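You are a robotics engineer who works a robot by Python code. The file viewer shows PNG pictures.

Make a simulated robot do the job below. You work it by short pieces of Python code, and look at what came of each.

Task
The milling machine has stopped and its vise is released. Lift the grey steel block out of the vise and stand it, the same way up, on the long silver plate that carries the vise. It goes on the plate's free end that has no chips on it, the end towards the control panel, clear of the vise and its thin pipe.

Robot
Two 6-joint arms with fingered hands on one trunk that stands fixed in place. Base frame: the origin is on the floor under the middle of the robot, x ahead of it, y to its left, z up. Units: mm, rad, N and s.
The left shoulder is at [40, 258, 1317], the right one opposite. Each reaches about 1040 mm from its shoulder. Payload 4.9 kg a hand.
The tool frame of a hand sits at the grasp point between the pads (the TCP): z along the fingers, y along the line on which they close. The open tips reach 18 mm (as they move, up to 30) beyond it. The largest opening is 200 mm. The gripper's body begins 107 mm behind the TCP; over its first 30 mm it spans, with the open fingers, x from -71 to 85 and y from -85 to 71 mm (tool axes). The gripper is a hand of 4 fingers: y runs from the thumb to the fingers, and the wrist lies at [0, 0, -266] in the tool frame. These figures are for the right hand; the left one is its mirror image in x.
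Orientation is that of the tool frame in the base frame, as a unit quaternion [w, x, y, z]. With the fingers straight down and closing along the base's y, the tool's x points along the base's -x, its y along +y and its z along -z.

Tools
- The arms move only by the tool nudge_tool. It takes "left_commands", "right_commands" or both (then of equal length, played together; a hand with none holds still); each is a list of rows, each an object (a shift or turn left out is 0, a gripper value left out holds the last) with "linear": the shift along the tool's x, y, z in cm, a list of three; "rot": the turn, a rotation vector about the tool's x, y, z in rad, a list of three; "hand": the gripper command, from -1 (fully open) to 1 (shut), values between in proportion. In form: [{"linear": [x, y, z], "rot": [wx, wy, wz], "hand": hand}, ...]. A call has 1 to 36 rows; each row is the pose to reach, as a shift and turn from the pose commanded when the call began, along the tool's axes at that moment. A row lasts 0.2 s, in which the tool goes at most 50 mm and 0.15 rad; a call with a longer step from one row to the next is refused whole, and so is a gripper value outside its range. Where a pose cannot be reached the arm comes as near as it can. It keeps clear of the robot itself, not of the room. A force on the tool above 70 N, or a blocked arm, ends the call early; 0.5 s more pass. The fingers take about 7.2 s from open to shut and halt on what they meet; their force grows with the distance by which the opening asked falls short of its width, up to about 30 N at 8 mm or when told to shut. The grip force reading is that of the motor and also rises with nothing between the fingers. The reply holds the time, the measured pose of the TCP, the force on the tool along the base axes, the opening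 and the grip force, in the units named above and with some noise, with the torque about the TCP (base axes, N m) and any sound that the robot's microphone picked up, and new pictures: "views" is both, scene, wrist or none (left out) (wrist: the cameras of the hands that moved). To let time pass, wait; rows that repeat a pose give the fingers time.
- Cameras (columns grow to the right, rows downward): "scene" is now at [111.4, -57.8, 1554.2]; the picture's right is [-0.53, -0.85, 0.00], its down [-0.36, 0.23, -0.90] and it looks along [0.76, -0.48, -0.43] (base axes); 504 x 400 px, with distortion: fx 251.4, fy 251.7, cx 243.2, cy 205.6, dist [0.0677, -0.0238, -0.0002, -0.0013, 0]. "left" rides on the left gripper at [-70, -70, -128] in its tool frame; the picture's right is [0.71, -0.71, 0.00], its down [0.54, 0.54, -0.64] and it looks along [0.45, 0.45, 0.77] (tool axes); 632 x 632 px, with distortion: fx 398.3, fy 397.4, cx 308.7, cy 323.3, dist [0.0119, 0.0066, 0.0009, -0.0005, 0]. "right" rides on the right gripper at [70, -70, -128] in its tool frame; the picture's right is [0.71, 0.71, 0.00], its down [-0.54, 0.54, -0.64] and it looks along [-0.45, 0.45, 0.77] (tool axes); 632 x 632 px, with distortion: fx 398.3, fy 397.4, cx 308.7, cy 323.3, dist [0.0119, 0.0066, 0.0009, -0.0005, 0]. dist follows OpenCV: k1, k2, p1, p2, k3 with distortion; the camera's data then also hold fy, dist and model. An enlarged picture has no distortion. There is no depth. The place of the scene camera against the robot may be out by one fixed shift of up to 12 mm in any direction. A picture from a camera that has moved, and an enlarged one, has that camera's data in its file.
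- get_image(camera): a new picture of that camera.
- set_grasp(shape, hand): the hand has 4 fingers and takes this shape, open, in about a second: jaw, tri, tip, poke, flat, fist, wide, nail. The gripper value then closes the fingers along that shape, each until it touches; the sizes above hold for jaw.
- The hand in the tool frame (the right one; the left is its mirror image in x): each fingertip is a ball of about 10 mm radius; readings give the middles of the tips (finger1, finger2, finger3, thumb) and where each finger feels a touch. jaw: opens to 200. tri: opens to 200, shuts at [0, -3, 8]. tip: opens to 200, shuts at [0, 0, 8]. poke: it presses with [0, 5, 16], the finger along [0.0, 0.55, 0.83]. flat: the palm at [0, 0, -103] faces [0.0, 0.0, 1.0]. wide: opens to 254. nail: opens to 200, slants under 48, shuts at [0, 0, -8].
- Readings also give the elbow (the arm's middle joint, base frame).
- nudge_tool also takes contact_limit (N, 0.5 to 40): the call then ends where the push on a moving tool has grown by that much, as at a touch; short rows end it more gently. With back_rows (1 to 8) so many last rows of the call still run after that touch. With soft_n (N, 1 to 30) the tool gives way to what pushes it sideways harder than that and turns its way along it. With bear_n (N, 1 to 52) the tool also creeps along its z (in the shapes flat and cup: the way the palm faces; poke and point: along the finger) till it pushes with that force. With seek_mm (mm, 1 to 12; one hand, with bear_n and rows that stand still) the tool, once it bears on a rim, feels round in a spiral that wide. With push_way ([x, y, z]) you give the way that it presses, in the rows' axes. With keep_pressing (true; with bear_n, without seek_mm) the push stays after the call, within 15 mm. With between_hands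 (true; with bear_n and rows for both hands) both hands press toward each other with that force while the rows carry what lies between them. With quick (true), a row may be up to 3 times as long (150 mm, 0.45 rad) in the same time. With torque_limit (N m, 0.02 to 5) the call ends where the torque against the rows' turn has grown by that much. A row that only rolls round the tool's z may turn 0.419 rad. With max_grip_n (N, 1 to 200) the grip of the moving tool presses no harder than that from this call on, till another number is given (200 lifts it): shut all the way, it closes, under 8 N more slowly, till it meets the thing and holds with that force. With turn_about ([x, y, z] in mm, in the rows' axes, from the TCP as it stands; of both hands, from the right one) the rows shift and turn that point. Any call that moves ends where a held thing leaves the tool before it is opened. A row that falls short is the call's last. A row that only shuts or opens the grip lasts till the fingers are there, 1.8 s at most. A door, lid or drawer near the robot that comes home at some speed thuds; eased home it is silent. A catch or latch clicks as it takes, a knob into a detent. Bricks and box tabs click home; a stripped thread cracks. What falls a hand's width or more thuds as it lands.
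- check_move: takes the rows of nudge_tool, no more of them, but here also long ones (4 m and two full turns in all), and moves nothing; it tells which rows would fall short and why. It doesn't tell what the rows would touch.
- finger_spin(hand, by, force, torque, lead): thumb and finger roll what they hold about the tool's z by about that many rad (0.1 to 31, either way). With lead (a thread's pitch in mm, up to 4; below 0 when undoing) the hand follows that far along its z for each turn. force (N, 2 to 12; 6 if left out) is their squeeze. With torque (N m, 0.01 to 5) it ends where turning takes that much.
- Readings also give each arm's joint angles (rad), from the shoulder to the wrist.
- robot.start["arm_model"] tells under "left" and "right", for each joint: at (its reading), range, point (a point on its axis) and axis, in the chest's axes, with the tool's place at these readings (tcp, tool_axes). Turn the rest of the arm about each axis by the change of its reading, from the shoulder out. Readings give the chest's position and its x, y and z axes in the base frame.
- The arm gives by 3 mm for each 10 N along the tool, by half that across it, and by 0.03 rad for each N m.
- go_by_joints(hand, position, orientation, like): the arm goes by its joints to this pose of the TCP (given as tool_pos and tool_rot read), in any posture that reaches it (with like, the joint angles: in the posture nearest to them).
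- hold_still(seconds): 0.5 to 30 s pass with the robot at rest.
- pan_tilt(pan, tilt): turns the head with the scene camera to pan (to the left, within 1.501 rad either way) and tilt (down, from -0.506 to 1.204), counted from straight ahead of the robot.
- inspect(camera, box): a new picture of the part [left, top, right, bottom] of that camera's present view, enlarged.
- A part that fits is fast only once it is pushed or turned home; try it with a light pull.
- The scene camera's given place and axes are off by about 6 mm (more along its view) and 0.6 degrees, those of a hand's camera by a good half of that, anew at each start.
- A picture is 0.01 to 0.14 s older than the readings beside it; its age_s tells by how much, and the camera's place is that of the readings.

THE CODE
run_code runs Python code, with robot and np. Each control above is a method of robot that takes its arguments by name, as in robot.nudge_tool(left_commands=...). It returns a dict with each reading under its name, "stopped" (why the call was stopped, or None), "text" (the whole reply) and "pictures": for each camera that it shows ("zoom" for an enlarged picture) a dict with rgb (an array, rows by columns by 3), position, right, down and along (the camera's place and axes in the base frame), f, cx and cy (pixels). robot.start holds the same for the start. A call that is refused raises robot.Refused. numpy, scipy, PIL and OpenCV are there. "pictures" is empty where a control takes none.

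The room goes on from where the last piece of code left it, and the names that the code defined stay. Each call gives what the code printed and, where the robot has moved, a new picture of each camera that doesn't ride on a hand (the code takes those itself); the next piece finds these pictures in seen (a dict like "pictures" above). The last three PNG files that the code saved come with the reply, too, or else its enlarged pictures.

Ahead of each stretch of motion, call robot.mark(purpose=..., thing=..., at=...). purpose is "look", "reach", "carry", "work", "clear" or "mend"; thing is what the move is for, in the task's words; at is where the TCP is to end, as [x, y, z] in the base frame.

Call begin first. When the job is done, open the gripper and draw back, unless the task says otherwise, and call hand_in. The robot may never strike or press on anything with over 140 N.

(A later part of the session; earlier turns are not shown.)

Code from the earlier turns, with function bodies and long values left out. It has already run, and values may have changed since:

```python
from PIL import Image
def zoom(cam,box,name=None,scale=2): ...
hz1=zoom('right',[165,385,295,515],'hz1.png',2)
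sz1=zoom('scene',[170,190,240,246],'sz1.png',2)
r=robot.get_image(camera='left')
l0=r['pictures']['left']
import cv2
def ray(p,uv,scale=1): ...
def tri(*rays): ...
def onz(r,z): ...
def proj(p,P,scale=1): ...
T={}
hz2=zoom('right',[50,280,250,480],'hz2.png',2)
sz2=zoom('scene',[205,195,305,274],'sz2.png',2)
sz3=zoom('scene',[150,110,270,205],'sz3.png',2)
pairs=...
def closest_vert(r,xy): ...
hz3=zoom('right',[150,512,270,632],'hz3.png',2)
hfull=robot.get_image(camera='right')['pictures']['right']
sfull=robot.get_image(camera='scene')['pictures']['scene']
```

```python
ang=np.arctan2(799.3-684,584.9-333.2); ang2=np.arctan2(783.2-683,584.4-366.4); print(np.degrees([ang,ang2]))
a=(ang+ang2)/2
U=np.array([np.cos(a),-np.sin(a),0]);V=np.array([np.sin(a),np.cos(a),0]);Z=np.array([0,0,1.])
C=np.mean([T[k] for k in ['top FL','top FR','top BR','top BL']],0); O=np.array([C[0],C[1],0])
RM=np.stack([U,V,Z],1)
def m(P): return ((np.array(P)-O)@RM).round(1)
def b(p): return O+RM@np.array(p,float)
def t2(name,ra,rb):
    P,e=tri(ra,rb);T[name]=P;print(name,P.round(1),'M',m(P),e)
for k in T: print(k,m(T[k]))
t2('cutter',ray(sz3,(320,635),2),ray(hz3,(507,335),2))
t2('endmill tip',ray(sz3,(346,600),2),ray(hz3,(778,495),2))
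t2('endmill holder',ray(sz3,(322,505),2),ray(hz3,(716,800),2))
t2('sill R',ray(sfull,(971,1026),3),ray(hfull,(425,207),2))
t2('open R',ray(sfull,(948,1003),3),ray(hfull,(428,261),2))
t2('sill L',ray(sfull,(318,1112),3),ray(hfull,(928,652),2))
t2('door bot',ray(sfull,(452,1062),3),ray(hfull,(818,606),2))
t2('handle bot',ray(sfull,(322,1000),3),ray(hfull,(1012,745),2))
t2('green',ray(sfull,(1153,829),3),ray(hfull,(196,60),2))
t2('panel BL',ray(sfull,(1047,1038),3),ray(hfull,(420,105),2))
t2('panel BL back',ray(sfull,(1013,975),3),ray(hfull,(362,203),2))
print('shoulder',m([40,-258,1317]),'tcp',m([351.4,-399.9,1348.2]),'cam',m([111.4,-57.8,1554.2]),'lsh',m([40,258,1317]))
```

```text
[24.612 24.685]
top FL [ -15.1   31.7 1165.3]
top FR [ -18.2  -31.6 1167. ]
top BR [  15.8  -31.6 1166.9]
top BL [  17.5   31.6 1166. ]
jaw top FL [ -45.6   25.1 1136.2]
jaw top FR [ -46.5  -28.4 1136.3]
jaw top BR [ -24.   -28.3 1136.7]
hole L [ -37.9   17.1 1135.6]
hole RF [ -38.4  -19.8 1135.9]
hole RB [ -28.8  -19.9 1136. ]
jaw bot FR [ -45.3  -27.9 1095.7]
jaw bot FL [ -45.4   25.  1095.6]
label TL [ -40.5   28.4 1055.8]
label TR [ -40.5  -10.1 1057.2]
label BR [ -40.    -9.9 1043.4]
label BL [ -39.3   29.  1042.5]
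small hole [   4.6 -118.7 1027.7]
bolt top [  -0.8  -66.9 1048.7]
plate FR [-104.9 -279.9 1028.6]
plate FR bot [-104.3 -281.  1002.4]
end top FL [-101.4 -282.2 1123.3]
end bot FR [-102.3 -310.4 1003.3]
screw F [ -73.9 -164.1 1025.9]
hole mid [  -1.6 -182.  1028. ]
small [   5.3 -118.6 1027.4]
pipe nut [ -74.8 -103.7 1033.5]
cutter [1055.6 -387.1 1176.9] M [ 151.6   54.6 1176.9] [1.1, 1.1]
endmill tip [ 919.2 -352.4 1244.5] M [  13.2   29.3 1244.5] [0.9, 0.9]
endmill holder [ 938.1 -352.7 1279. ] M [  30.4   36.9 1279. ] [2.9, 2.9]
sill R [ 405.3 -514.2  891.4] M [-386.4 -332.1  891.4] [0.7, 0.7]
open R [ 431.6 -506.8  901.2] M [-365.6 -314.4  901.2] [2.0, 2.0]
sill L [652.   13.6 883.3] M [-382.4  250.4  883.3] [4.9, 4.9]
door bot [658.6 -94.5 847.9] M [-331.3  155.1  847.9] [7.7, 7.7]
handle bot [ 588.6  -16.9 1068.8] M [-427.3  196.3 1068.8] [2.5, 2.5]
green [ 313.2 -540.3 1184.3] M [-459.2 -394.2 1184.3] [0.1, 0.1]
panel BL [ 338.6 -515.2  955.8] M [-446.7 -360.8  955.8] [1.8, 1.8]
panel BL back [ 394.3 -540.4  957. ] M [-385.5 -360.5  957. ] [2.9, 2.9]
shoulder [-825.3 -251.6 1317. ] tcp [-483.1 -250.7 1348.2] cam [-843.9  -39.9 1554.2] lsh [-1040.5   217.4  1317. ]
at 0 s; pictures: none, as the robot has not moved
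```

```python
sz4=zoom('scene',[70,0,310,190],'sz4.png',3)
sz5=zoom('scene',[255,85,485,270],'sz5.png',3)
sz6=zoom('scene',[304,0,504,158],'sz6.png',2)
from scipy.spatial.transform import Rotation as Rot
from scipy.optimize import least_squares
AM=robot.start['arm_model']['right']; CH=np.array(robot.start['chest position'])
def fk(q):
    R=np.eye(3);t=np.zeros(3);pts=[];axs=[]
    for i in range(7):
        p=np.array(AM['point'][i]);ax=np.array(AM['axis'][i])
        pts.append(R@p+t+CH);axs.append(R@ax)
        if np.linalg.norm(ax)>0.5:
            Ri=Rot.from_rotvec(ax/np.linalg.norm(ax)*(q[i]-AM['at'][i])).as_matrix()
            t=t+R@(p-Ri@p);R=R@Ri
    return R@np.array(AM['tcp'])+t+CH, R@np.array(AM['tool_axes']).T, np.array(pts), np.array(axs)
def ik(P,Rm,q0):
    idx=[0,1,3,4,5,6]
    def f(x):
        q=np.zeros(7);q[idx]=x;p,R,_,_=fk(q)
        return np.r_[p-P,300*Rot.from_matrix(R@Rm.T).as_rotvec()]
    s=least_squares(f,np.array(q0)[idx]);q=np.zeros(7);q[idx]=s.x
    return q,np.linalg.norm(s.fun)
def Rtool(pitch,tilt=0,yaw=0):
    th=np.radians(pitch)
    z=np.array([np.cos(th),0,-np.sin(th)]);y=np.array([0,1.,0]);x=np.cross(y,z)
    R=np.stack([x,y,z],1)
    return RM@Rot.from_euler('z',yaw,degrees=True).as_matrix()@Rot.from_euler('x',tilt,degrees=True).as_matrix()@R
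def q2R(q): return Rot.from_quat([q[1],q[2],q[3],q[0]]).as_matrix()
q0=np.array(robot.start['right_joint angles'])
P0=np.array(robot.start['right_tool_pos']);R0=q2R(robot.start['right_tool_rot'])
print(m(fk(q0)[2]))
from scipy.spatial.transform import Slerp
def trace(Pa,Ra,Pb,Rb,q,n=10,show=True):
    sl=Slerp([0,1],Rot.from_matrix([Ra,Rb]))
    for s in np.linspace(0,1,n+1)[1:]:
        q,e=ik(Pa+(Pb-Pa)*s,sl(s).as_matrix(),q)
        if show: pts=fk(q)[2];print(round(s,2),q.round(2),round(e,1),m(pts[3]),m(pts[4]),m(pts[5]))
    return q
qg=trace(P0,R0,b([0,0,1155]),Rtool(45,8),q0)
qp=trace(b([0,0,1155]),Rtool(45,8),b([-35,-185,1067]),Rtool(45,8),qg,4)
```

```text
{'position': array([ 111.4,  -57.8, 1554.2]), 'right': array([-0.534, -0.845,  0.   ]), 'down': array([-0.363,  0.23 , -0.903]), 'along': array([ 0.763, -0.482, -0.43 ]), 'f': 539.3, 'cx': 361.2, 'cy': 426.8, 'age_s': 0.033} (396, 504, 3)
{'position': array([ 111.4,  -57.8, 1554.2]), 'right': array([-0.534, -0.845,  0.   ]), 'down': array([-0.363,  0.23 , -0.903]), 'along': array([ 0.763, -0.482, -0.43 ]), 'f': 543.9, 'cx': -12.9, 'cy': 256.9, 'age_s': 0.033} (396, 504, 3)
{'position': array([ 111.4,  -57.8, 1554.2]), 'right': array([-0.534, -0.845,  0.   ]), 'down': array([-0.363,  0.23 , -0.903]), 'along': array([ 0.763, -0.482, -0.43 ]), 'f': 650.7, 'cx': -148.7, 'cy': 513.4, 'age_s': 0.033} (396, 504, 3)
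[[-857.3 -182.3 1317.4]
 [-825.5 -251.8 1317.4]
 [-822.8 -332.  1395.5]
 [-789.  -506.5 1589.6]
 [-681.8 -434.9 1615.2]
 [-483.3 -251.1 1614.8]
 [-483.2 -251.2 1559.8]]
0.1 [ 0.25  2.51  0.    2.03 -1.15  1.65  1.83] 0.0 [-772.6 -470.1 1617.2] [-661.2 -401.2 1627.8] [-455.7 -228.6 1593.7]
0.2 [ 0.13  2.6   0.    1.99 -1.05  1.42  1.9 ] 0.0 [-751.4 -431.  1637.9] [-637.3 -365.9 1635.1] [-428.1 -206.4 1571.9]
0.3 [ 0.    2.68  0.    1.95 -0.95  1.21  1.95] 0.0 [-726.2 -390.8 1650.8] [-610.6 -329.8 1636.6] [-400.3 -184.2 1548.4]
0.4 [-0.12  2.75  0.    1.89 -0.87  1.02  2.  ] 0.0 [-698.1 -350.6 1655.5] [-582.  -293.8 1631.8] [-372.1 -162.  1523.3]
0.5 [-0.25  2.81  0.    1.82 -0.8   0.85  2.05] 0.0 [-668.3 -311.7 1652.1] [-552.1 -258.7 1620.9] [-343.4 -139.6 1496.6]
0.6 [-0.37  2.87  0.    1.73 -0.74  0.71  2.11] 0.0 [-637.7 -274.9 1640.7] [-521.7 -225.2 1604. ] [-314.1 -117.2 1468.3]
0.7 [-0.5   2.92  0.    1.63 -0.71  0.58  2.18] 0.0 [-607.1 -240.8 1621.6] [-491.2 -193.6 1581.5] [-283.9  -94.7 1438.6]
0.8 [-0.63  2.97  0.    1.51 -0.71  0.48  2.26] 0.0 [-577.3 -209.8 1594.8] [-461.1 -164.3 1553.4] [-252.9  -72.  1407.4]
0.9 [-0.77  3.    0.    1.36 -0.73  0.4   2.34] 0.0 [-548.7 -182.  1560. ] [-431.8 -137.4 1519.5] [-221.   -49.1 1374.8]
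1.0 [-0.92  3.03  0.    1.18 -0.77  0.36  2.43] 0.0 [-521.9 -157.5 1515.6] [-403.8 -112.9 1478.9] [-187.9  -26.1 1341. ]
0.25 [-0.89  2.95  0.    1.3  -0.99  0.27  2.61] 0.0 [-518.6 -190.5 1523.3] [-402.4 -151.3 1475.9] [-196.6  -72.4 1319. ]
0.5 [-0.86  2.85  0.    1.39 -1.31  0.22  2.87] 0.0 [-514.5 -227.4 1524.9] [-400.8 -192.8 1468.7] [-205.4 -118.6 1297. ]
0.75 [-0.85  2.74  0.    1.46 -1.69  0.2   3.16] 0.0 [-511.3 -268.  1520.8] [-400.2 -237.2 1457.6] [-214.1 -164.9 1275. ]
1.0 [-0.83  2.62  0.    1.51 -2.03  0.2   3.38] 0.0 [-510.4 -311.3 1511.1] [-401.7 -283.8 1442.6] [-222.9 -211.1 1253. ]
at 0 s; pictures: sz4.png, sz5.png, sz6.png
```

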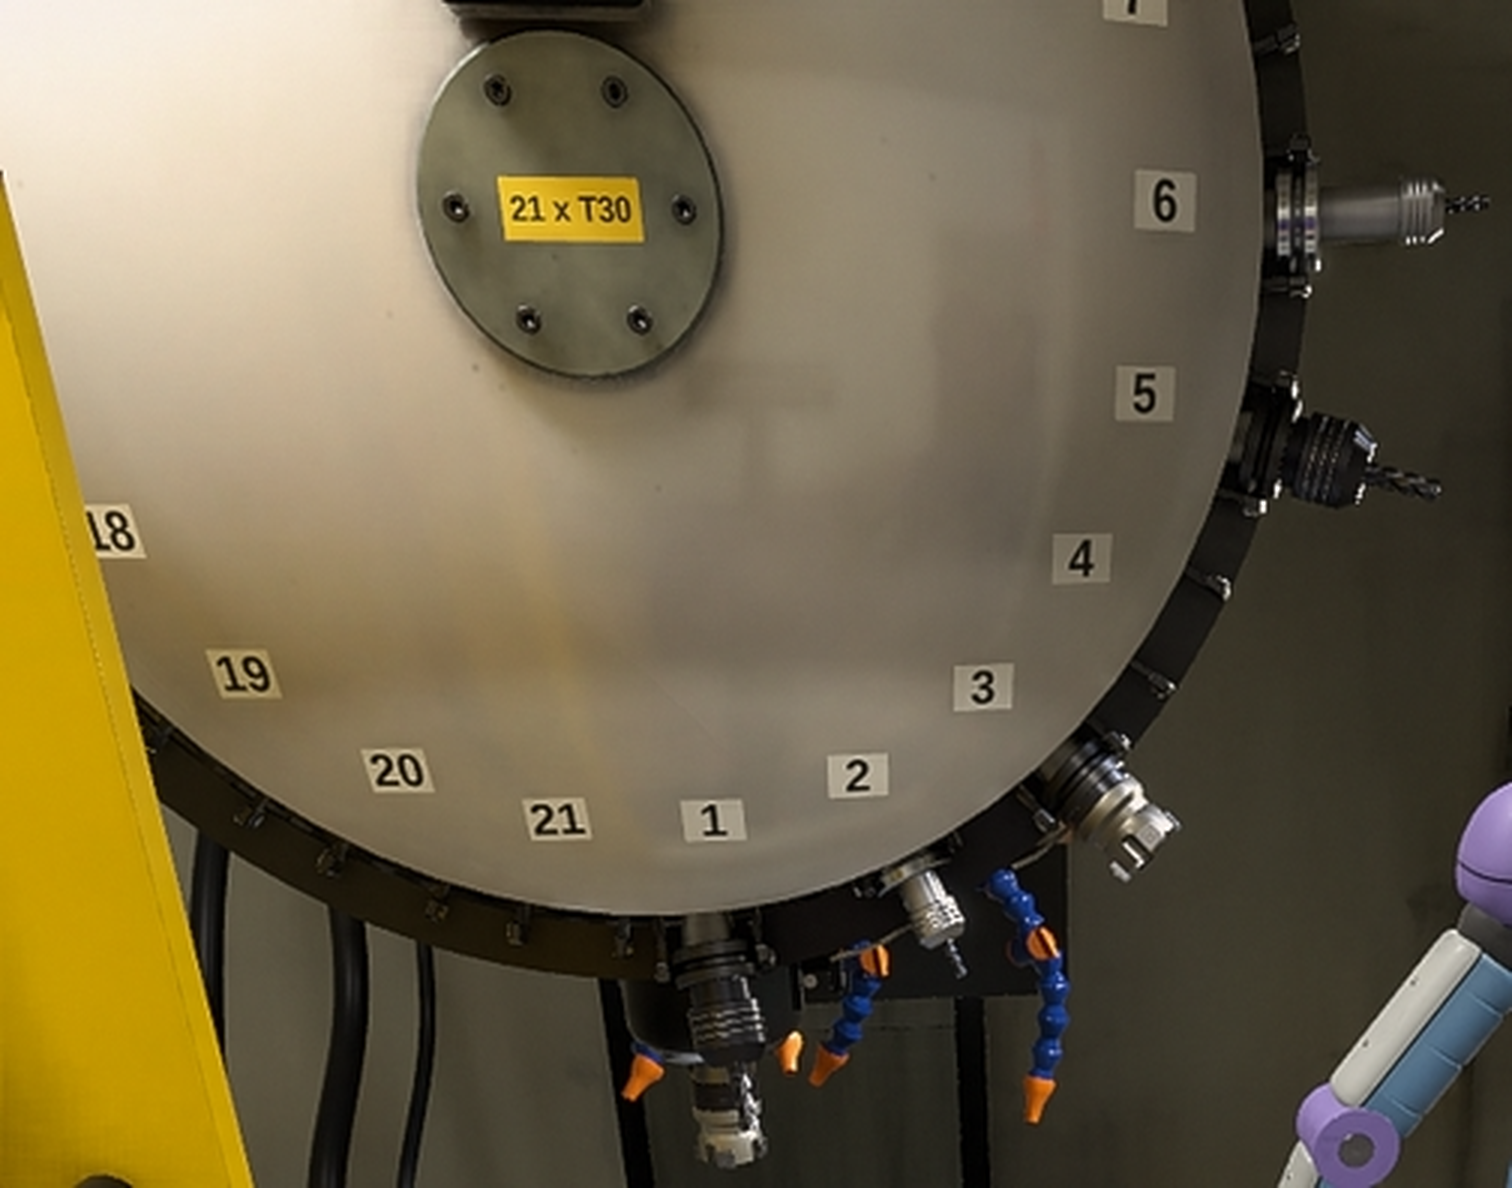

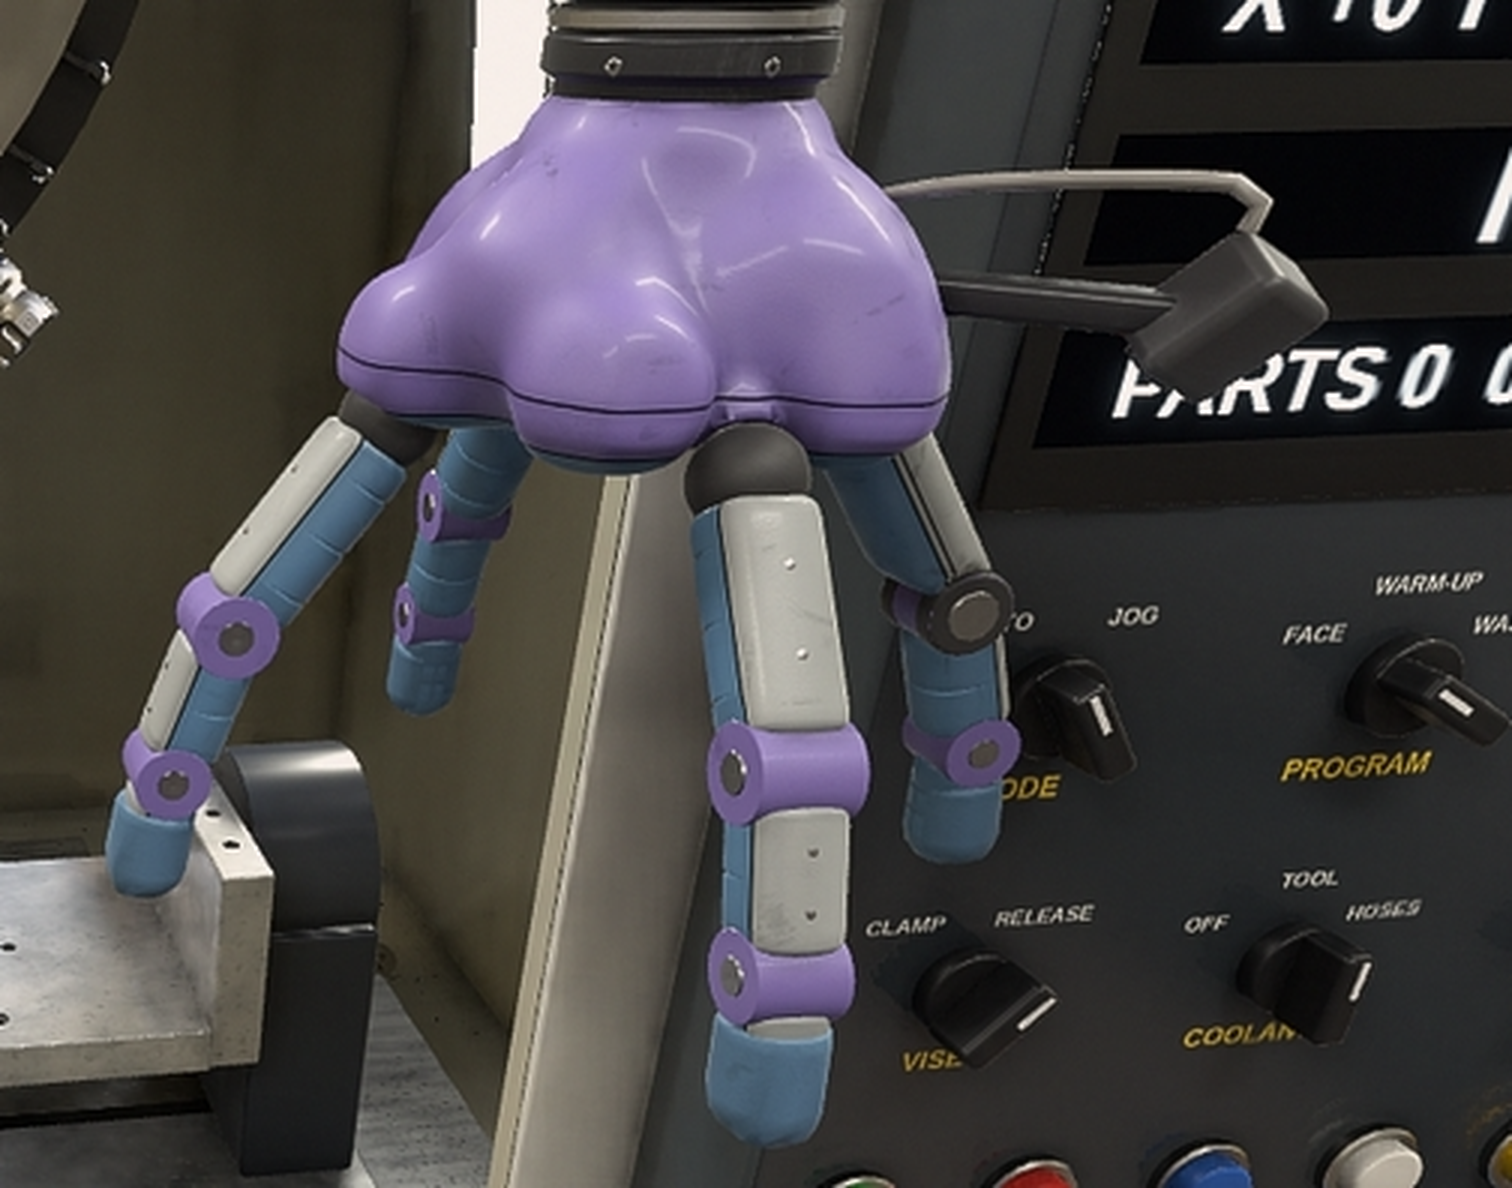

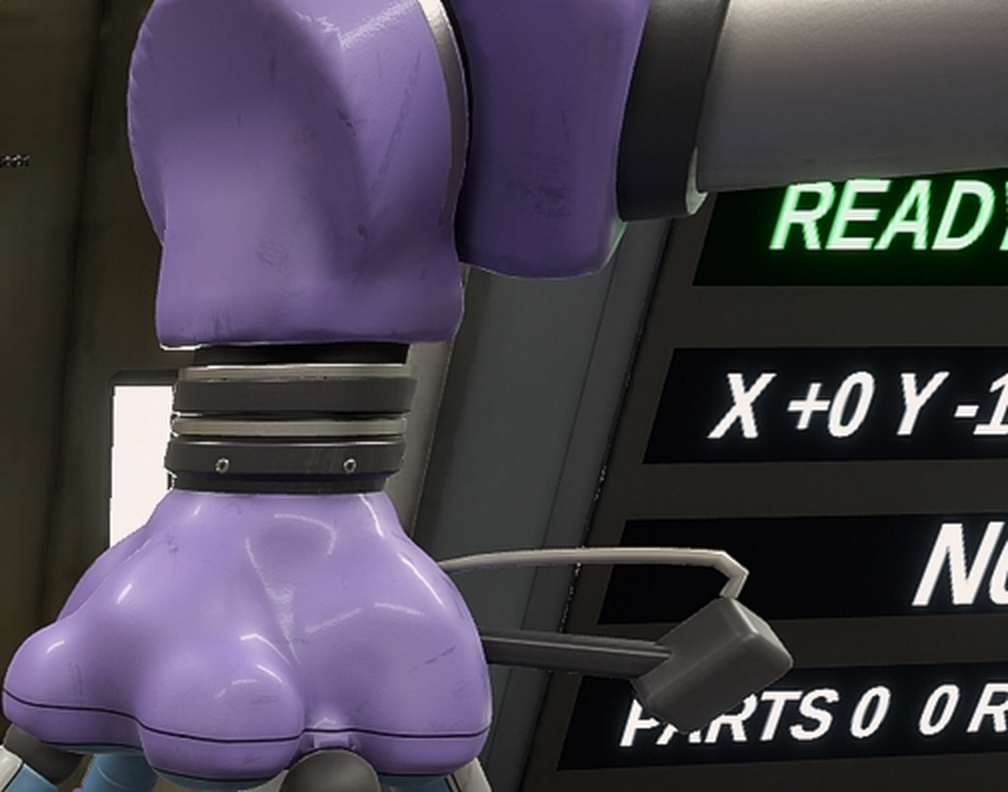

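```python
RNG=np.array(AM['range'])
def allik(P,Rm,n=60):
    rs=np.random.RandomState(0);out=[]
    for i in range(n):
        q,e=ik(P,Rm,RNG[:,0]+rs.rand(7)*(RNG[:,1]-RNG[:,0]))
        q=(q+np.pi)%(2*np.pi)-np.pi
        if e<0.5 and np.all(q>=RNG[:,0]-1e-6) and np.all(q<=RNG[:,1]+1e-6) and not any(np.abs(q-o).max()<0.02 for o in out): out.append(q)
    return out
FL=np.diag([-1.,-1,1])
for nm,p in [('grasp',[0,0,1155]),('place',[-35,-185,1067]),('pre',[-250,-100,1200])]:
  for pit in (35,45,55):
    for fl in (0,1):
      for q in allik(b(p),Rtool(pit)@(FL if fl else np.eye(3)),25):
        pts=fk(q)[2];print(nm,pit,fl,q.round(2),m(pts[3]),m(pts[5]))
# turret
lab={1:(713,820),2:(857,775),3:(983,687),4:(1081,558),5:(1144,393),6:(1165,201),21:(557,819),20:(397,770),19:(243,673),18:(110,531)}
def tur(x,U0):
    v,z,r,ph,ti=x
    return np.array([[U0+(-r*np.cos(ph+(k-1)*2*np.pi/21))*np.sin(ti),v-r*np.sin(ph+(k-1)*2*np.pi/21),z-r*np.cos(ph+(k-1)*2*np.pi/21)*np.cos(ti)] for k in lab])
for U0 in(-100,-50,0,50):
    s=least_squares(lambda x:(proj(sz4,[b(p) for p in tur(x,U0)],3)-np.array(list(lab.values()))).ravel(),[50,1600,250,0,0])
    print(U0,s.x,np.abs(s.fun).max(),tur(s.x,U0)[0])
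def onplane(r,p0,n):
    o,d=r;return o+d*np.dot(p0-o,n)/np.dot(d,n)
def tl(P): return ((P-P0)@R0).round(1)
print('finger2',[tl(onplane(ray(sz5,uv,3),P0+R0[:,0]*x,R0[:,0])) for uv,x in [((390,415),0),((236,637),10),((171,785),10),((147,860),0)]])
print('thumb',[tl(onplane(ray(sz5,uv,3),P0+R0[:,0]*x,R0[:,0])) for uv,x in [((972,616),10),((983,753),10),((950,825),0)]])
print('cam',proj(sz5,[P0+R0@np.array(p) for p in [[70,-70,-128],[110,0,8],[0,110,8],[-110,0,8],[0,-110,8]]],3))
n=R0@np.array([1,1,0])/2**.5
print('cam body',[tl(onplane(ray(sz5,uv,3),P0,n)) for uv in [(1328,312),(1245,233),(1130,345),(1200,400),(1270,200)]])
```

```text
grasp 35 0 [0.89 0.05 0.   1.28 2.39 1.51 1.48] [-535.4 -138.2 1109.3] [-217.7    0.  1307.4]
grasp 35 0 [ 0.89  0.05  0.    1.28  0.13 -1.51 -0.78] [-535.4 -138.2 1109.3] [-217.6    0.  1307.4]
grasp 35 1 [ 0.89  0.05  0.    1.28  2.39  1.51 -1.66] [-535.4 -138.2 1109.3] [-217.6   -0.  1307.4]
grasp 35 1 [ 0.89  0.05  0.    1.28  0.13 -1.51  2.37] [-535.4 -138.2 1109.3] [-217.6   -0.  1307.4]
grasp 45 0 [1.02 0.06 0.   1.13 2.38 1.7  1.39] [-511.1 -134.2 1151. ] [-187.9    0.  1342.9]
grasp 45 0 [ 1.02  0.06  0.    1.13  0.28 -1.7  -0.72] [-511.1 -134.2 1151. ] [-187.9    0.  1342.9]
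grasp 45 1 [ 1.02  0.06  0.    1.13  2.38  1.7  -1.76] [-511.1 -134.2 1151. ] [-187.9   -0.  1342.9]
grasp 45 1 [ 1.02  0.06  0.    1.13  0.28 -1.7   2.42] [-511.1 -134.2 1151. ] [-187.9   -0.  1342.9]
grasp 55 0 [1.17 0.08 0.   0.92 2.39 1.83 1.32] [-489.6 -130.9 1203.8] [-152.4    0.  1372.6]
grasp 55 0 [ 1.17  0.08  0.    0.92  0.4  -1.83 -0.67] [-489.6 -130.8 1203.8] [-152.4    0.  1372.6]
grasp 55 1 [ 1.17  0.08  0.    0.92  2.39  1.83 -1.82] [-489.6 -130.9 1203.8] [-152.4   -0.  1372.7]
grasp 55 1 [ 1.17  0.08  0.    0.92  0.4  -1.83  2.47] [-489.6 -130.9 1203.8] [-152.4   -0.  1372.7]
place 35 0 [0.51 0.47 0.   1.6  2.82 1.44 1.56] [-581.8 -325.2 1042.5] [-252.7 -185.  1219.4]
place 35 0 [ 0.51  0.47  0.    1.6   0.5  -1.44 -0.75] [-581.8 -325.2 1042.5] [-252.6 -185.  1219.4]
place 35 1 [ 0.51  0.47  0.    1.6   2.82  1.44 -1.58] [-581.8 -325.2 1042.5] [-252.6 -185.  1219.4]
place 35 1 [ 0.51  0.47  0.    1.6   0.5  -1.44  2.39] [-581.8 -325.2 1042.5] [-252.6 -185.  1219.4]
place 45 0 [0.63 0.45 0.   1.5  2.79 1.68 1.4 ] [-552.9 -306.8 1066.3] [-222.9 -185.  1254.9]
place 45 0 [ 0.63  0.45  0.    1.5   0.66 -1.68 -0.73] [-552.9 -306.7 1066.3] [-222.9 -185.  1254.9]
place 45 1 [ 0.63  0.45  0.    1.5   2.79  1.68 -1.74] [-552.9 -306.8 1066.3] [-222.9 -185.  1254.9]
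place 45 1 [ 0.63  0.45  0.    1.5   0.66 -1.68  2.41] [-552.9 -306.8 1066.3] [-222.9 -185.  1254.9]
place 55 0 [0.77 0.43 0.   1.35 2.72 1.89 1.24] [-524.8 -285.6 1096.6] [-187.4 -185.  1284.6]
place 55 0 [ 0.77  0.43  0.    1.35  0.78 -1.89 -0.7 ] [-524.8 -285.6 1096.5] [-187.4 -185.  1284.6]
place 55 1 [ 0.77  0.43  0.    1.35  2.72  1.89 -1.9 ] [-524.8 -285.6 1096.6] [-187.4 -185.  1284.7]
place 55 1 [ 0.77  0.43  0.    1.35  0.78 -1.89  2.44] [-524.8 -285.6 1096.6] [-187.4 -185.  1284.7]
pre 35 0 [0.47 0.08 0.   2.26 2.02 2.29 0.96] [-632.4 -194.9 1001.4] [-467.6 -100.  1352.4]
pre 35 0 [ 0.47  0.08  0.    2.26  0.55 -2.29 -0.52] [-632.5 -194.8 1001.4] [-467.6 -100.  1352.4]
pre 35 1 [ 0.47  0.08  0.    2.26  2.02  2.29 -2.18] [-632.4 -195.  1001.5] [-467.6 -100.  1352.4]
pre 35 1 [ 0.47  0.08  0.    2.26  0.55 -2.29  2.62] [-632.4 -194.9 1001.4] [-467.6 -100.  1352.4]
pre 45 0 [0.6  0.13 0.   2.16 1.78 2.73 0.64] [-589.3 -197.6 1031.7] [-437.9 -100.  1387.9]
pre 45 0 [ 0.6   0.13  0.    2.16  0.99 -2.73 -0.15] [-589.3 -197.6 1031.7] [-437.9 -100.  1387.9]
pre 45 1 [ 0.6   0.13  0.    2.16  1.78  2.73 -2.5 ] [-589.3 -197.7 1031.7] [-437.9 -100.  1387.9]
pre 45 1 [ 0.6   0.13  0.    2.16  0.99 -2.73  2.99] [-589.3 -197.6 1031.7] [-437.9 -100.  1387.9]
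-100 [  50.988 1652.93   222.365    0.121    0.008] 3.5987219256786602 [-101.718   24.068 1432.206]
-50 [  57.093 1659.565  237.311    0.121    0.008] 3.598714508163482 [ -51.834   28.364 1424.007]
0 [  63.199 1666.201  252.257    0.121    0.008] 3.5987108537730705 [  -1.95    32.66  1415.807]
50 [  69.305 1672.837  267.202    0.121    0.008] 3.5987095611767472 [  47.935   36.957 1407.608]
finger2 [array([  -0. ,   61. , -117.1]), array([ 10. ,  96.2, -66.6]), array([ 10. , 109.9, -27.6]), array([ -0. , 112.8,  -1. ])]
thumb [array([ 10. , -89.7, -66.5]), array([  10. , -103.3,  -28.4]), array([   0. , -108.1,   -2.1])]
cam [[1152.846  429.847]
 [ 774.166 1127.975]
 [ 155.693  889.514]
 [ 422.077  711.87 ]
 [ 946.915  857.358]]
cam body [array([  84.5,  -84.5, -153.1]), array([  73.2,  -73.2, -165.8]), array([  64.4,  -64.4, -143.6]), array([  74.2,  -74.2, -134.8]), array([  74.7,  -74.7, -171.8])]
at 0 s; pictures: none, as the robot has not moved
```

```python
robot.mark(purpose='look',thing='room for the elbow beside the control panel',at=P0.tolist())
r=robot.pan_tilt(pan=-1.2,tilt=0.5)
sr=r['pictures']['scene'];print({k:v for k,v in sr.items() if k!='rgb'})
Image.fromarray(sr['rgb']).resize((1512,1200),Image.LANCZOS).save('sr.png')
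```

```text
{'position': array([  58.8,  -99.3, 1548.3]), 'right': array([-0.932, -0.364,  0.   ]), 'down': array([-0.174,  0.446, -0.878]), 'along': array([ 0.319, -0.818, -0.479]), 'f': 251.4, 'cx': 243.2, 'cy': 205.6, 'fy': 251.7, 'dist': array([ 0.068, -0.024, -0.   , -0.001,  0.   ]), 'model': 'radial', 'age_s': 0.048}
at 1 s; pictures: scene, sr.png
```

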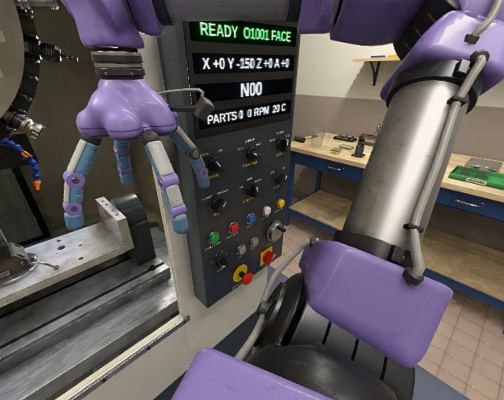

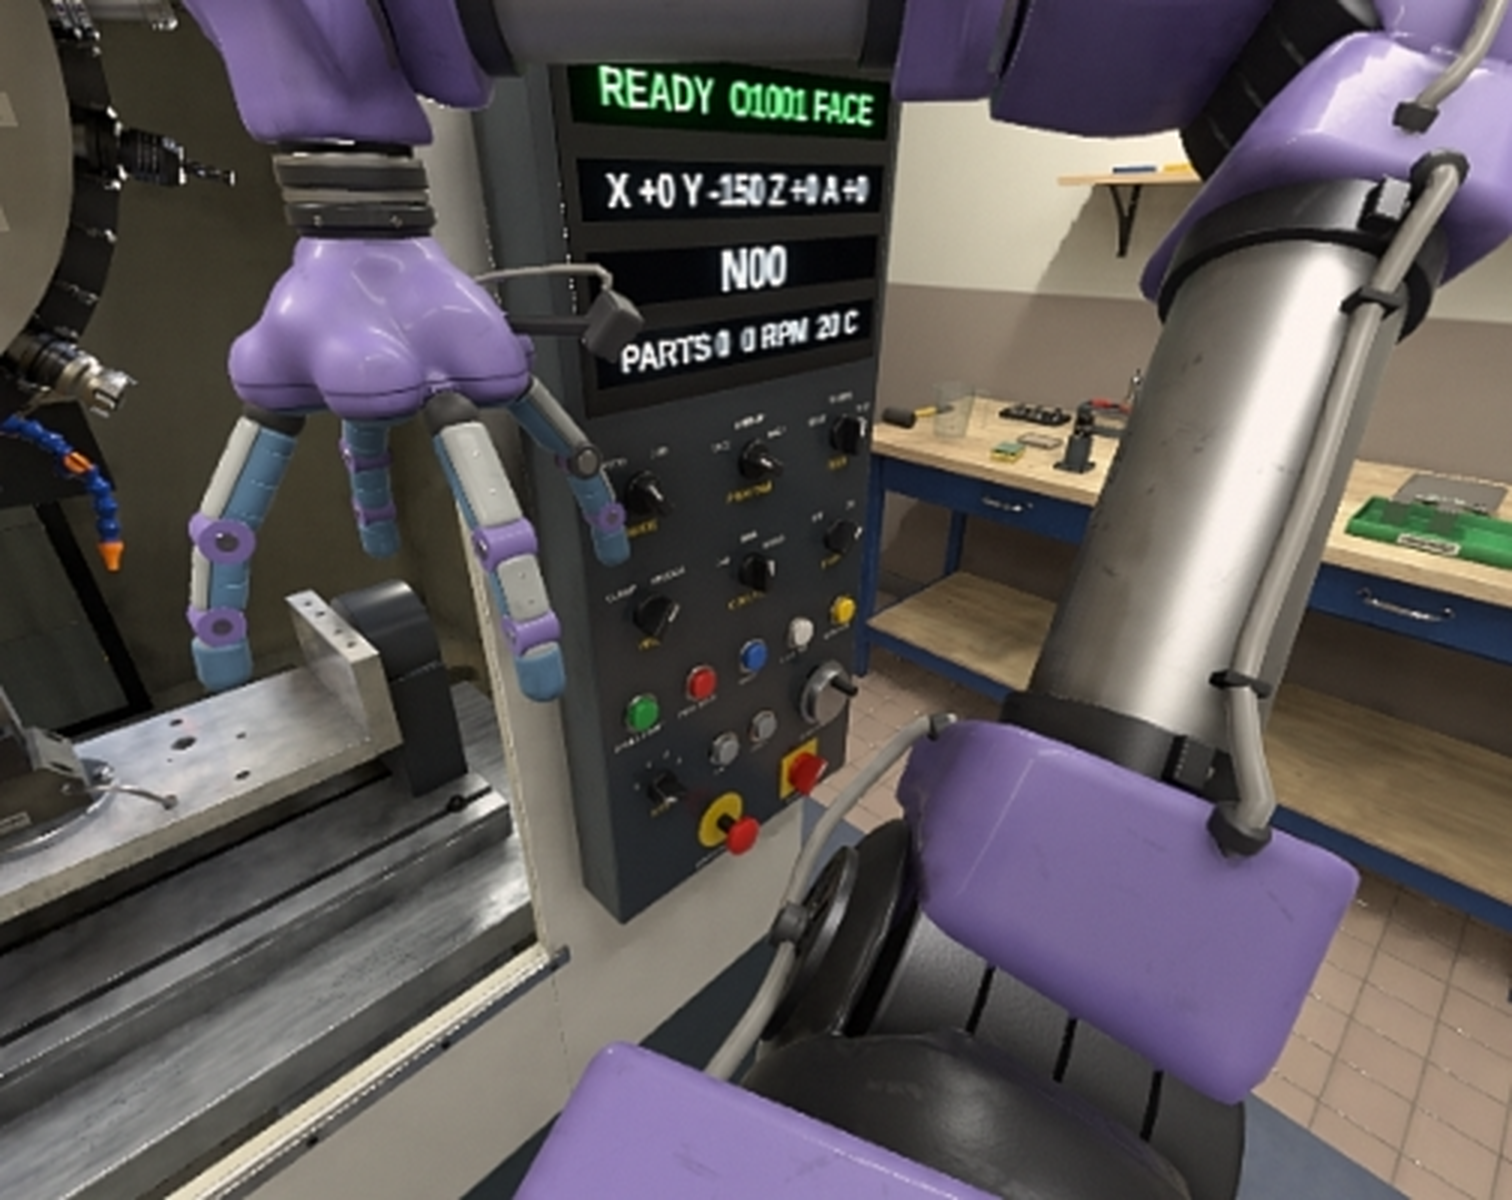

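```python
for nm,a_,b_ in [('estop',(1232,1021),(741,836)),('green',(1153,829),(645,713)),('main sw',(1345,988),(806,772)),('wheel handle',(1475,915),(853,692)),('mode knob',(1268,595),(652,497)),('vise knob',(1222,735),(660,618)),('panel BL',(1047,1038),(622,921)),('panel BR',(1410,1000),(843,760)),('open R',(948,1003),(540,942)),('sill R',(971,1026),(567,950)),('big hole',(714,689),(183,742)),('tool5',(893,240),(234,179))]:
    t2(nm+'2',ray(sfull,a_,3),ray(sr,b_,3))
srz=zoom('scene',[0,105,110,195],'srz.png',2)
srz2=zoom('scene',[0,195,140,305],'srz2.png',2)
```

```text
estop2 [ 261.4 -648.2  970.8] M [-461.3 -513.9  970.8] [0.4, 0.4]
green2 [ 337.4 -597.7 1140.5] M [-413.3 -436.3 1140.5] [0.1, 0.1]
main sw2 [ 234.6 -803.2  940.4] M [-421.  -666.   940.4] [1.1, 1.1]
wheel handle2 [ 182.9 -781.6 1086.7] M [-477.  -667.9 1086.7] [1.1, 1.1]
mode knob2 [ 298.5 -559.  1365.9] M [-464.9 -417.4 1365.9] [0.5, 0.5]
vise knob2 [ 300.3 -565.1 1263.1] M [-460.7 -422.1 1263.1] [0.4, 0.4]
panel BL2 [ 361.1 -564.8  893. ] M [-405.6 -396.5  893. ] [0.9, 0.9]
panel BR2 [ 201.7 -861.6  923.3] M [-426.6 -732.8  923.3] [1.9, 1.9]
open R2 [ 467.8 -561.2  821. ] M [-310.  -348.8  821. ] [1.0, 1.0]
sill R2 [ 451.3 -584.3  787.7] M [-315.4 -376.6  787.7] [1.1, 1.1]
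big hole2 [ 991.2 -582.8  940.6] M [ 174.7 -150.1  940.6] [1.7, 1.7]
tool52 [ 928.6 -822.3 1563.5] M [ 217.6 -393.9 1563.5] [4.5, 4.5]
{'position': array([  58.8,  -99.3, 1548.3]), 'right': array([-0.932, -0.364,  0.   ]), 'down': array([-0.174,  0.446, -0.878]), 'along': array([ 0.319, -0.818, -0.479]), 'f': 1132.2, 'cx': 1068.6, 'cy': 440.8, 'age_s': 0.048} (396, 504, 3)
{'position': array([  58.8,  -99.3, 1548.3]), 'right': array([-0.932, -0.364,  0.   ]), 'down': array([-0.174,  0.446, -0.878]), 'along': array([ 0.319, -0.818, -0.479]), 'f': 922.2, 'cx': 864.6, 'cy': 38.3, 'age_s': 0.048} (396, 504, 3)
at 1 s; pictures: srz.png, srz2.png
```

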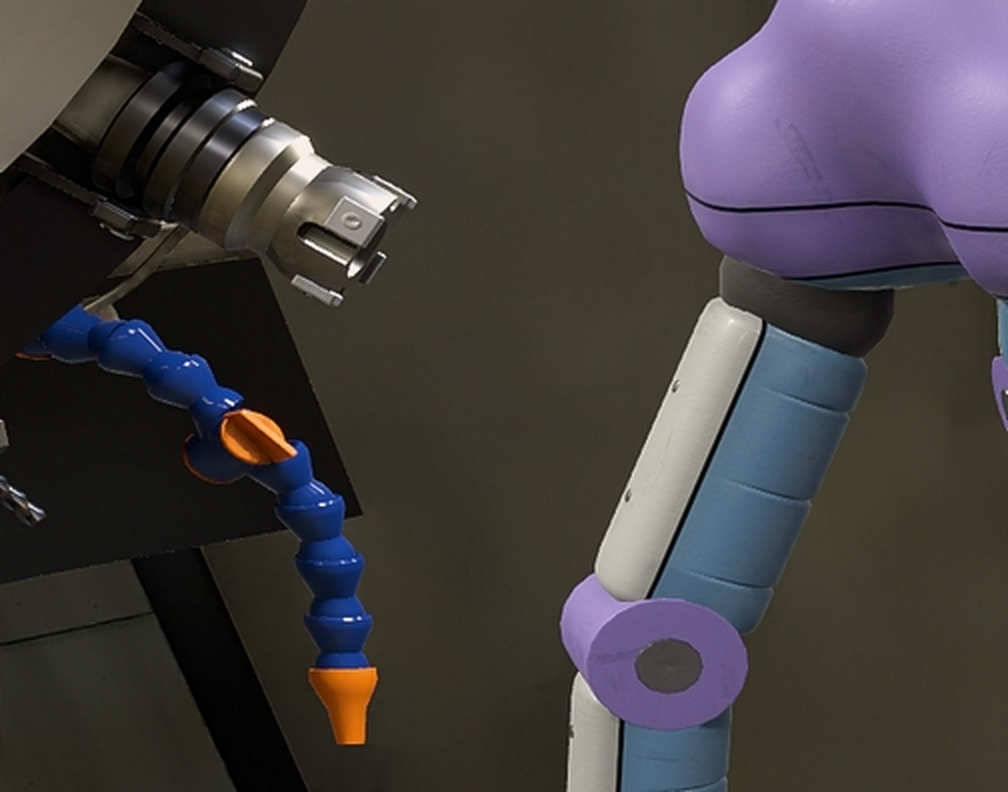

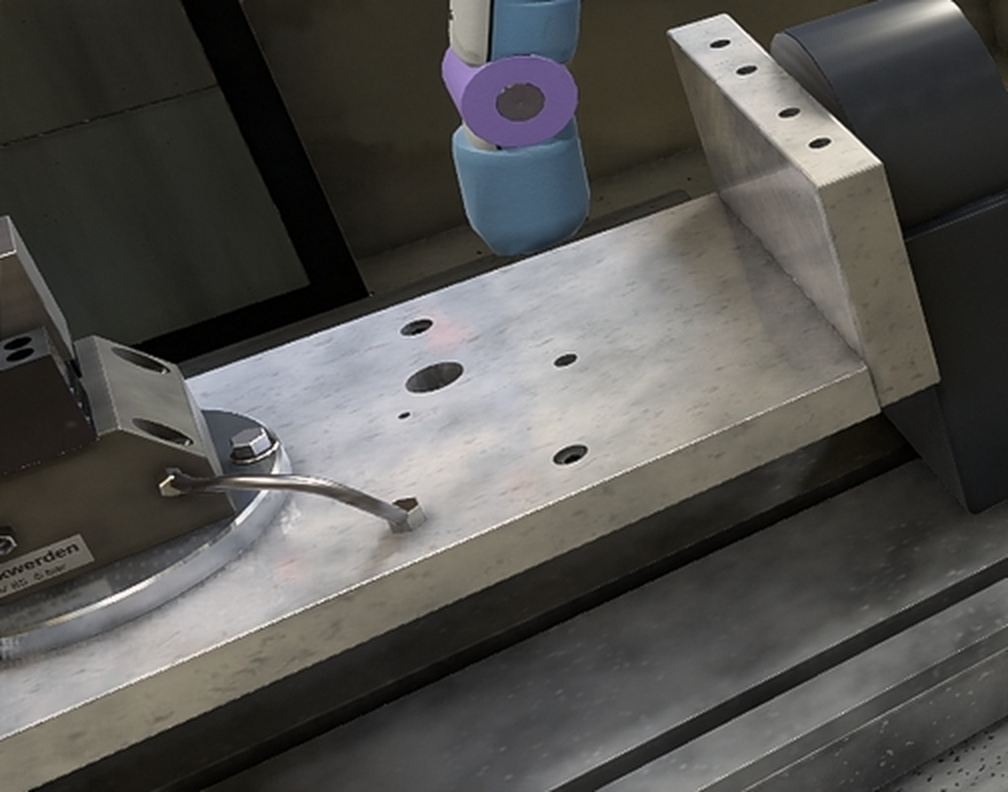

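```python
OBS=[]  # (name, cam, pic, uv, scale, sigma_px)
def ob(name,cam,pic,uv,scale,sig=1.5): OBS.append((name,cam,pic,uv,scale,sig))
for k,(a_,b_) in {'top FL':((323,223),(764,1110)),'top FR':((575,208),(451,985)),'top BR':((573,153),(336,1060)),'top BL':((329,167),(650,1182)),
'jaw top FL':((354,380),(862,863)),'jaw top FR':((571,369),(600,747)),'jaw top BR':((569,326),(522,803)),
'hole L':((388,366),(796,862)),'hole RF':((536,357),(616,783)),'hole RB':((536,339),(582,806)),
'label TL':((367,644),(906,473)),'label TR':((517,632),(735,400)),'label BR':((520,677),(744,340)),'label BL':((370,688),(911,421)),
'small':((916,609),(115,129)),'bolt top':((728,566),(355,330))}.items():
    ob(k,'s',sz1,a_,2);ob(k,'h',hz1,b_,2)
for k,(a_,b_) in {'plate FR':((771,509),(418,217)),'plate FR bot':((770,569),(453,150)),'end top FL':((792,274),(224,516)),'end bot FR':((846,557),(328,88)),'screw F':((441,490),(800,518)),'hole mid':((458,379),(598,634)),'small':((296,382),(797,748)),'pipe nut':((277,486),(998,645))}.items():
    ob(k,'s',sz2,a_,2);ob(k,'h',hz2,b_,2)
for k,uv in {'hole RF':(22,355),'hole RB':(18,343),'small':(404,415),'hole mid':(565,360),'screw F':(570,455),'plate FR':(865,365),'end top FL':(820,187),'end bot FR':(938,381),'label TR':(79,534),'label BR':(93,559),'bolt top':(248,437)}.items(): ob(k,'s',srz2,uv,2)
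for k,a_,b_ in [('cutter',(320,635),(507,335)),('endmill tip',(346,600),(778,495))]:
    ob(k,'s',sz3,a_,2,6);ob(k,'h',hz3,b_,2,8)
for k,a_,b_ in [('nozzleB',(712,586),(350,743)),('tool2 tip',(620,394),(40,519)),('tool3 screw',(866,213),(351,221))]:
    ob(k,'s',sz3,a_,2);ob(k,'s',srz,b_,2)
for k,a_,b_,c_ in [('green',(1153,829),(645,713),(196,60)),('panel BL',(1047,1038),(622,921),(420,105)),('sill R',(971,1026),(567,950),(425,207)),('open R',(948,1003),(540,942),(428,261))]:
    ob(k,'s',sfull,a_,3,3);ob(k,'s',sr,b_,3,3);ob(k,'h',hfull,c_,2,3)
for k,a_,b_ in [('estop',(1232,1021),(741,836)),('wheel handle',(1475,915),(853,692)),('mode knob',(1268,595),(652,497)),('vise knob',(1222,735),(660,618)),('panel BR',(1410,1000),(843,760))]:
    ob(k,'s',sfull,a_,3,3);ob(k,'s',sr,b_,3,3)
ob('handle bot','s',sfull,(322,1000),3,8);ob('handle bot','h',hfull,(1012,745),2,8)
CAL={'s':np.zeros(6),'h':np.zeros(6)}
def camR(p):
    R=np.stack([p['right'],p['down'],p['along']],1);u,_,vt=np.linalg.svd(R);return u@vt
def cor(p,cam):
    R=camR(p);c=CAL[cam];R2=R@Rot.from_rotvec(c[3:]).as_matrix()
    q=dict(p);q['position']=p['position']+R@c[:3];q['right'],q['down'],q['along']=R2.T;return q
def bundle(show=True):
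    names=list(dict.fromkeys(o[0] for o in OBS))
    rays=[ray(o[2],o[3],o[4]) for o in OBS]
    X0=np.array([tri(*[r for r,o in zip(rays,OBS) if o[0]==n])[0] for n in names])
    Rs=np.array([camR(o[2]) for o in OBS]);Ps=np.array([r[0] for r in rays])
    dc=np.einsum('nij,ni->nj',Rs,np.array([r[1] for r in rays]));xy=dc[:,:2]/dc[:,2:]
    w=np.array([1/np.hypot(o[5]/(o[2]['f']*o[4]),0.0005) for o in OBS]);idx=np.array([names.index(o[0]) for o in OBS]);ci=np.array([0 if o[1]=='s' else 1 for o in OBS])
    pri=np.array([4,4,7,.007,.007,.007,2.2,2.2,4,.004,.004,.004])
    def f(x):
        c=x[:12].reshape(2,6);X=x[12:].reshape(-1,3)
        pc=np.einsum('nij,ni->nj',Rs,X[idx]-Ps)-c[ci,:3]
        pc=np.einsum('nij,ni->nj',Rot.from_rotvec(c[:,3:].copy()).as_matrix()[ci],pc)
        return np.r_[((pc[:,:2]/pc[:,2:]-xy)*w[:,None]).ravel(),x[:12]/pri]
    s=least_squares(f,np.r_[np.zeros(12),X0.ravel()],x_scale='jac',loss='soft_l1',f_scale=2)
    CAL['s'],CAL['h']=s.x[:6],s.x[6:12];print(CAL,'rms',np.sqrt(np.mean(s.fun**2)))
    res=np.linalg.norm(s.fun[:-12].reshape(-1,2),axis=1)
    for i,n in enumerate(names):
        T[n]=s.x[12+3*i:15+3*i]
        if show: print(n,m(T[n]),res[idx==i].round(1))
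bundle()
```

```text
{'s': array([ 4.461,  1.024, -6.486, -0.005, -0.014,  0.001]), 'h': array([-0.218, -0.56 , -0.918,  0.001, -0.   ,  0.001])} rms 0.3659557085171495
top FL [   6.1   44.2 1151. ] [0.3 0.2]
top FR [   3.2  -21.4 1152.6] [0. 0.]
top BR [  39.5  -21.  1151.7] [0.4 0.3]
top BL [  40.8   44.6 1151.2] [0.2 0.1]
jaw top FL [ -26.    37.3 1121. ] [0.3 0.2]
jaw top FR [ -26.5  -18.2 1120.9] [0.4 0.3]
jaw top BR [  -2.5  -17.8 1120.8] [0. 0.]
hole L [ -17.7   29.1 1120.3] [0.1 0.1]
hole RF [ -18.5   -9.5 1120.7] [0.5 0.3 0.8]
hole RB [  -8.    -9.3 1120.4] [0.3 0.  0.3]
label TL [ -19.4   41.5 1036.2] [1.4 0.9]
label TR [ -18.8    1.8 1037.5] [0.5 0.4 0.3]
label BR [ -18.3    2.  1023.4] [1.2 0.5 0.4]
label BL [ -17.8   42.3 1022.5] [0.4 0.3]
small [  31.7 -110.6 1004.2] [0.1 0.2 0.2 0.2 0.2]
bolt top [  24.2  -56.9 1027.3] [0.3 0.1 0.5]
plate FR [ -83.1 -279.4 1005.7] [0.3 0.6 1.1]
plate FR bot [ -81.6 -280.5  977.8] [1.  0.7]
end top FL [ -79.5 -282.2 1104.6] [0.4 0.3 0.9]
end bot FR [ -77.8 -311.3  976.9] [0.7 0.2 1.2]
screw F [ -52.2 -158.5 1003.8] [0.2 0.1 0.1]
hole mid [  26.3 -176.6 1003.7] [0.  0.2 0.2]
pipe nut [ -54.4  -95.8 1012.7] [0.3 0.2]
cutter [ 184.7   70.6 1161. ] [0.4 0.2]
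endmill tip [  34.9   41.4 1234.1] [0.5 0.2]
nozzleB [ 325.  -143.7 1124.7] [0. 0.]
tool2 tip [  75.2  -83.2 1308.5] [0.2 0.2]
tool3 screw [  35.1 -186.4 1391.5] [0.3 0.2]
green [-457.2 -397.5 1175.6] [0.6 0.2 0.2]
panel BL [-444.  -362.2  941.9] [0.8 0.5 0.5]
sill R [-381.5 -333.5  871.3] [0.7 0.2 0.5]
open R [-358.9 -314.8  879.7] [0.7 0.4 0.7]
estop [-495.6 -471.8 1014.4] [0.1 0.1]
wheel handle [-501.6 -624.6 1112.6] [0.3 0.4]
mode knob [-489.9 -393.7 1374.8] [0. 0.]
vise knob [-489.1 -394.8 1279.6] [0.3 0.3]
panel BR [-462.5 -671.4  969.7] [0.5 0.7]
handle bot [-424.8  209.8 1055.8] [0.2 0.2]
at 1 s; pictures: none, as the robot has not moved
```

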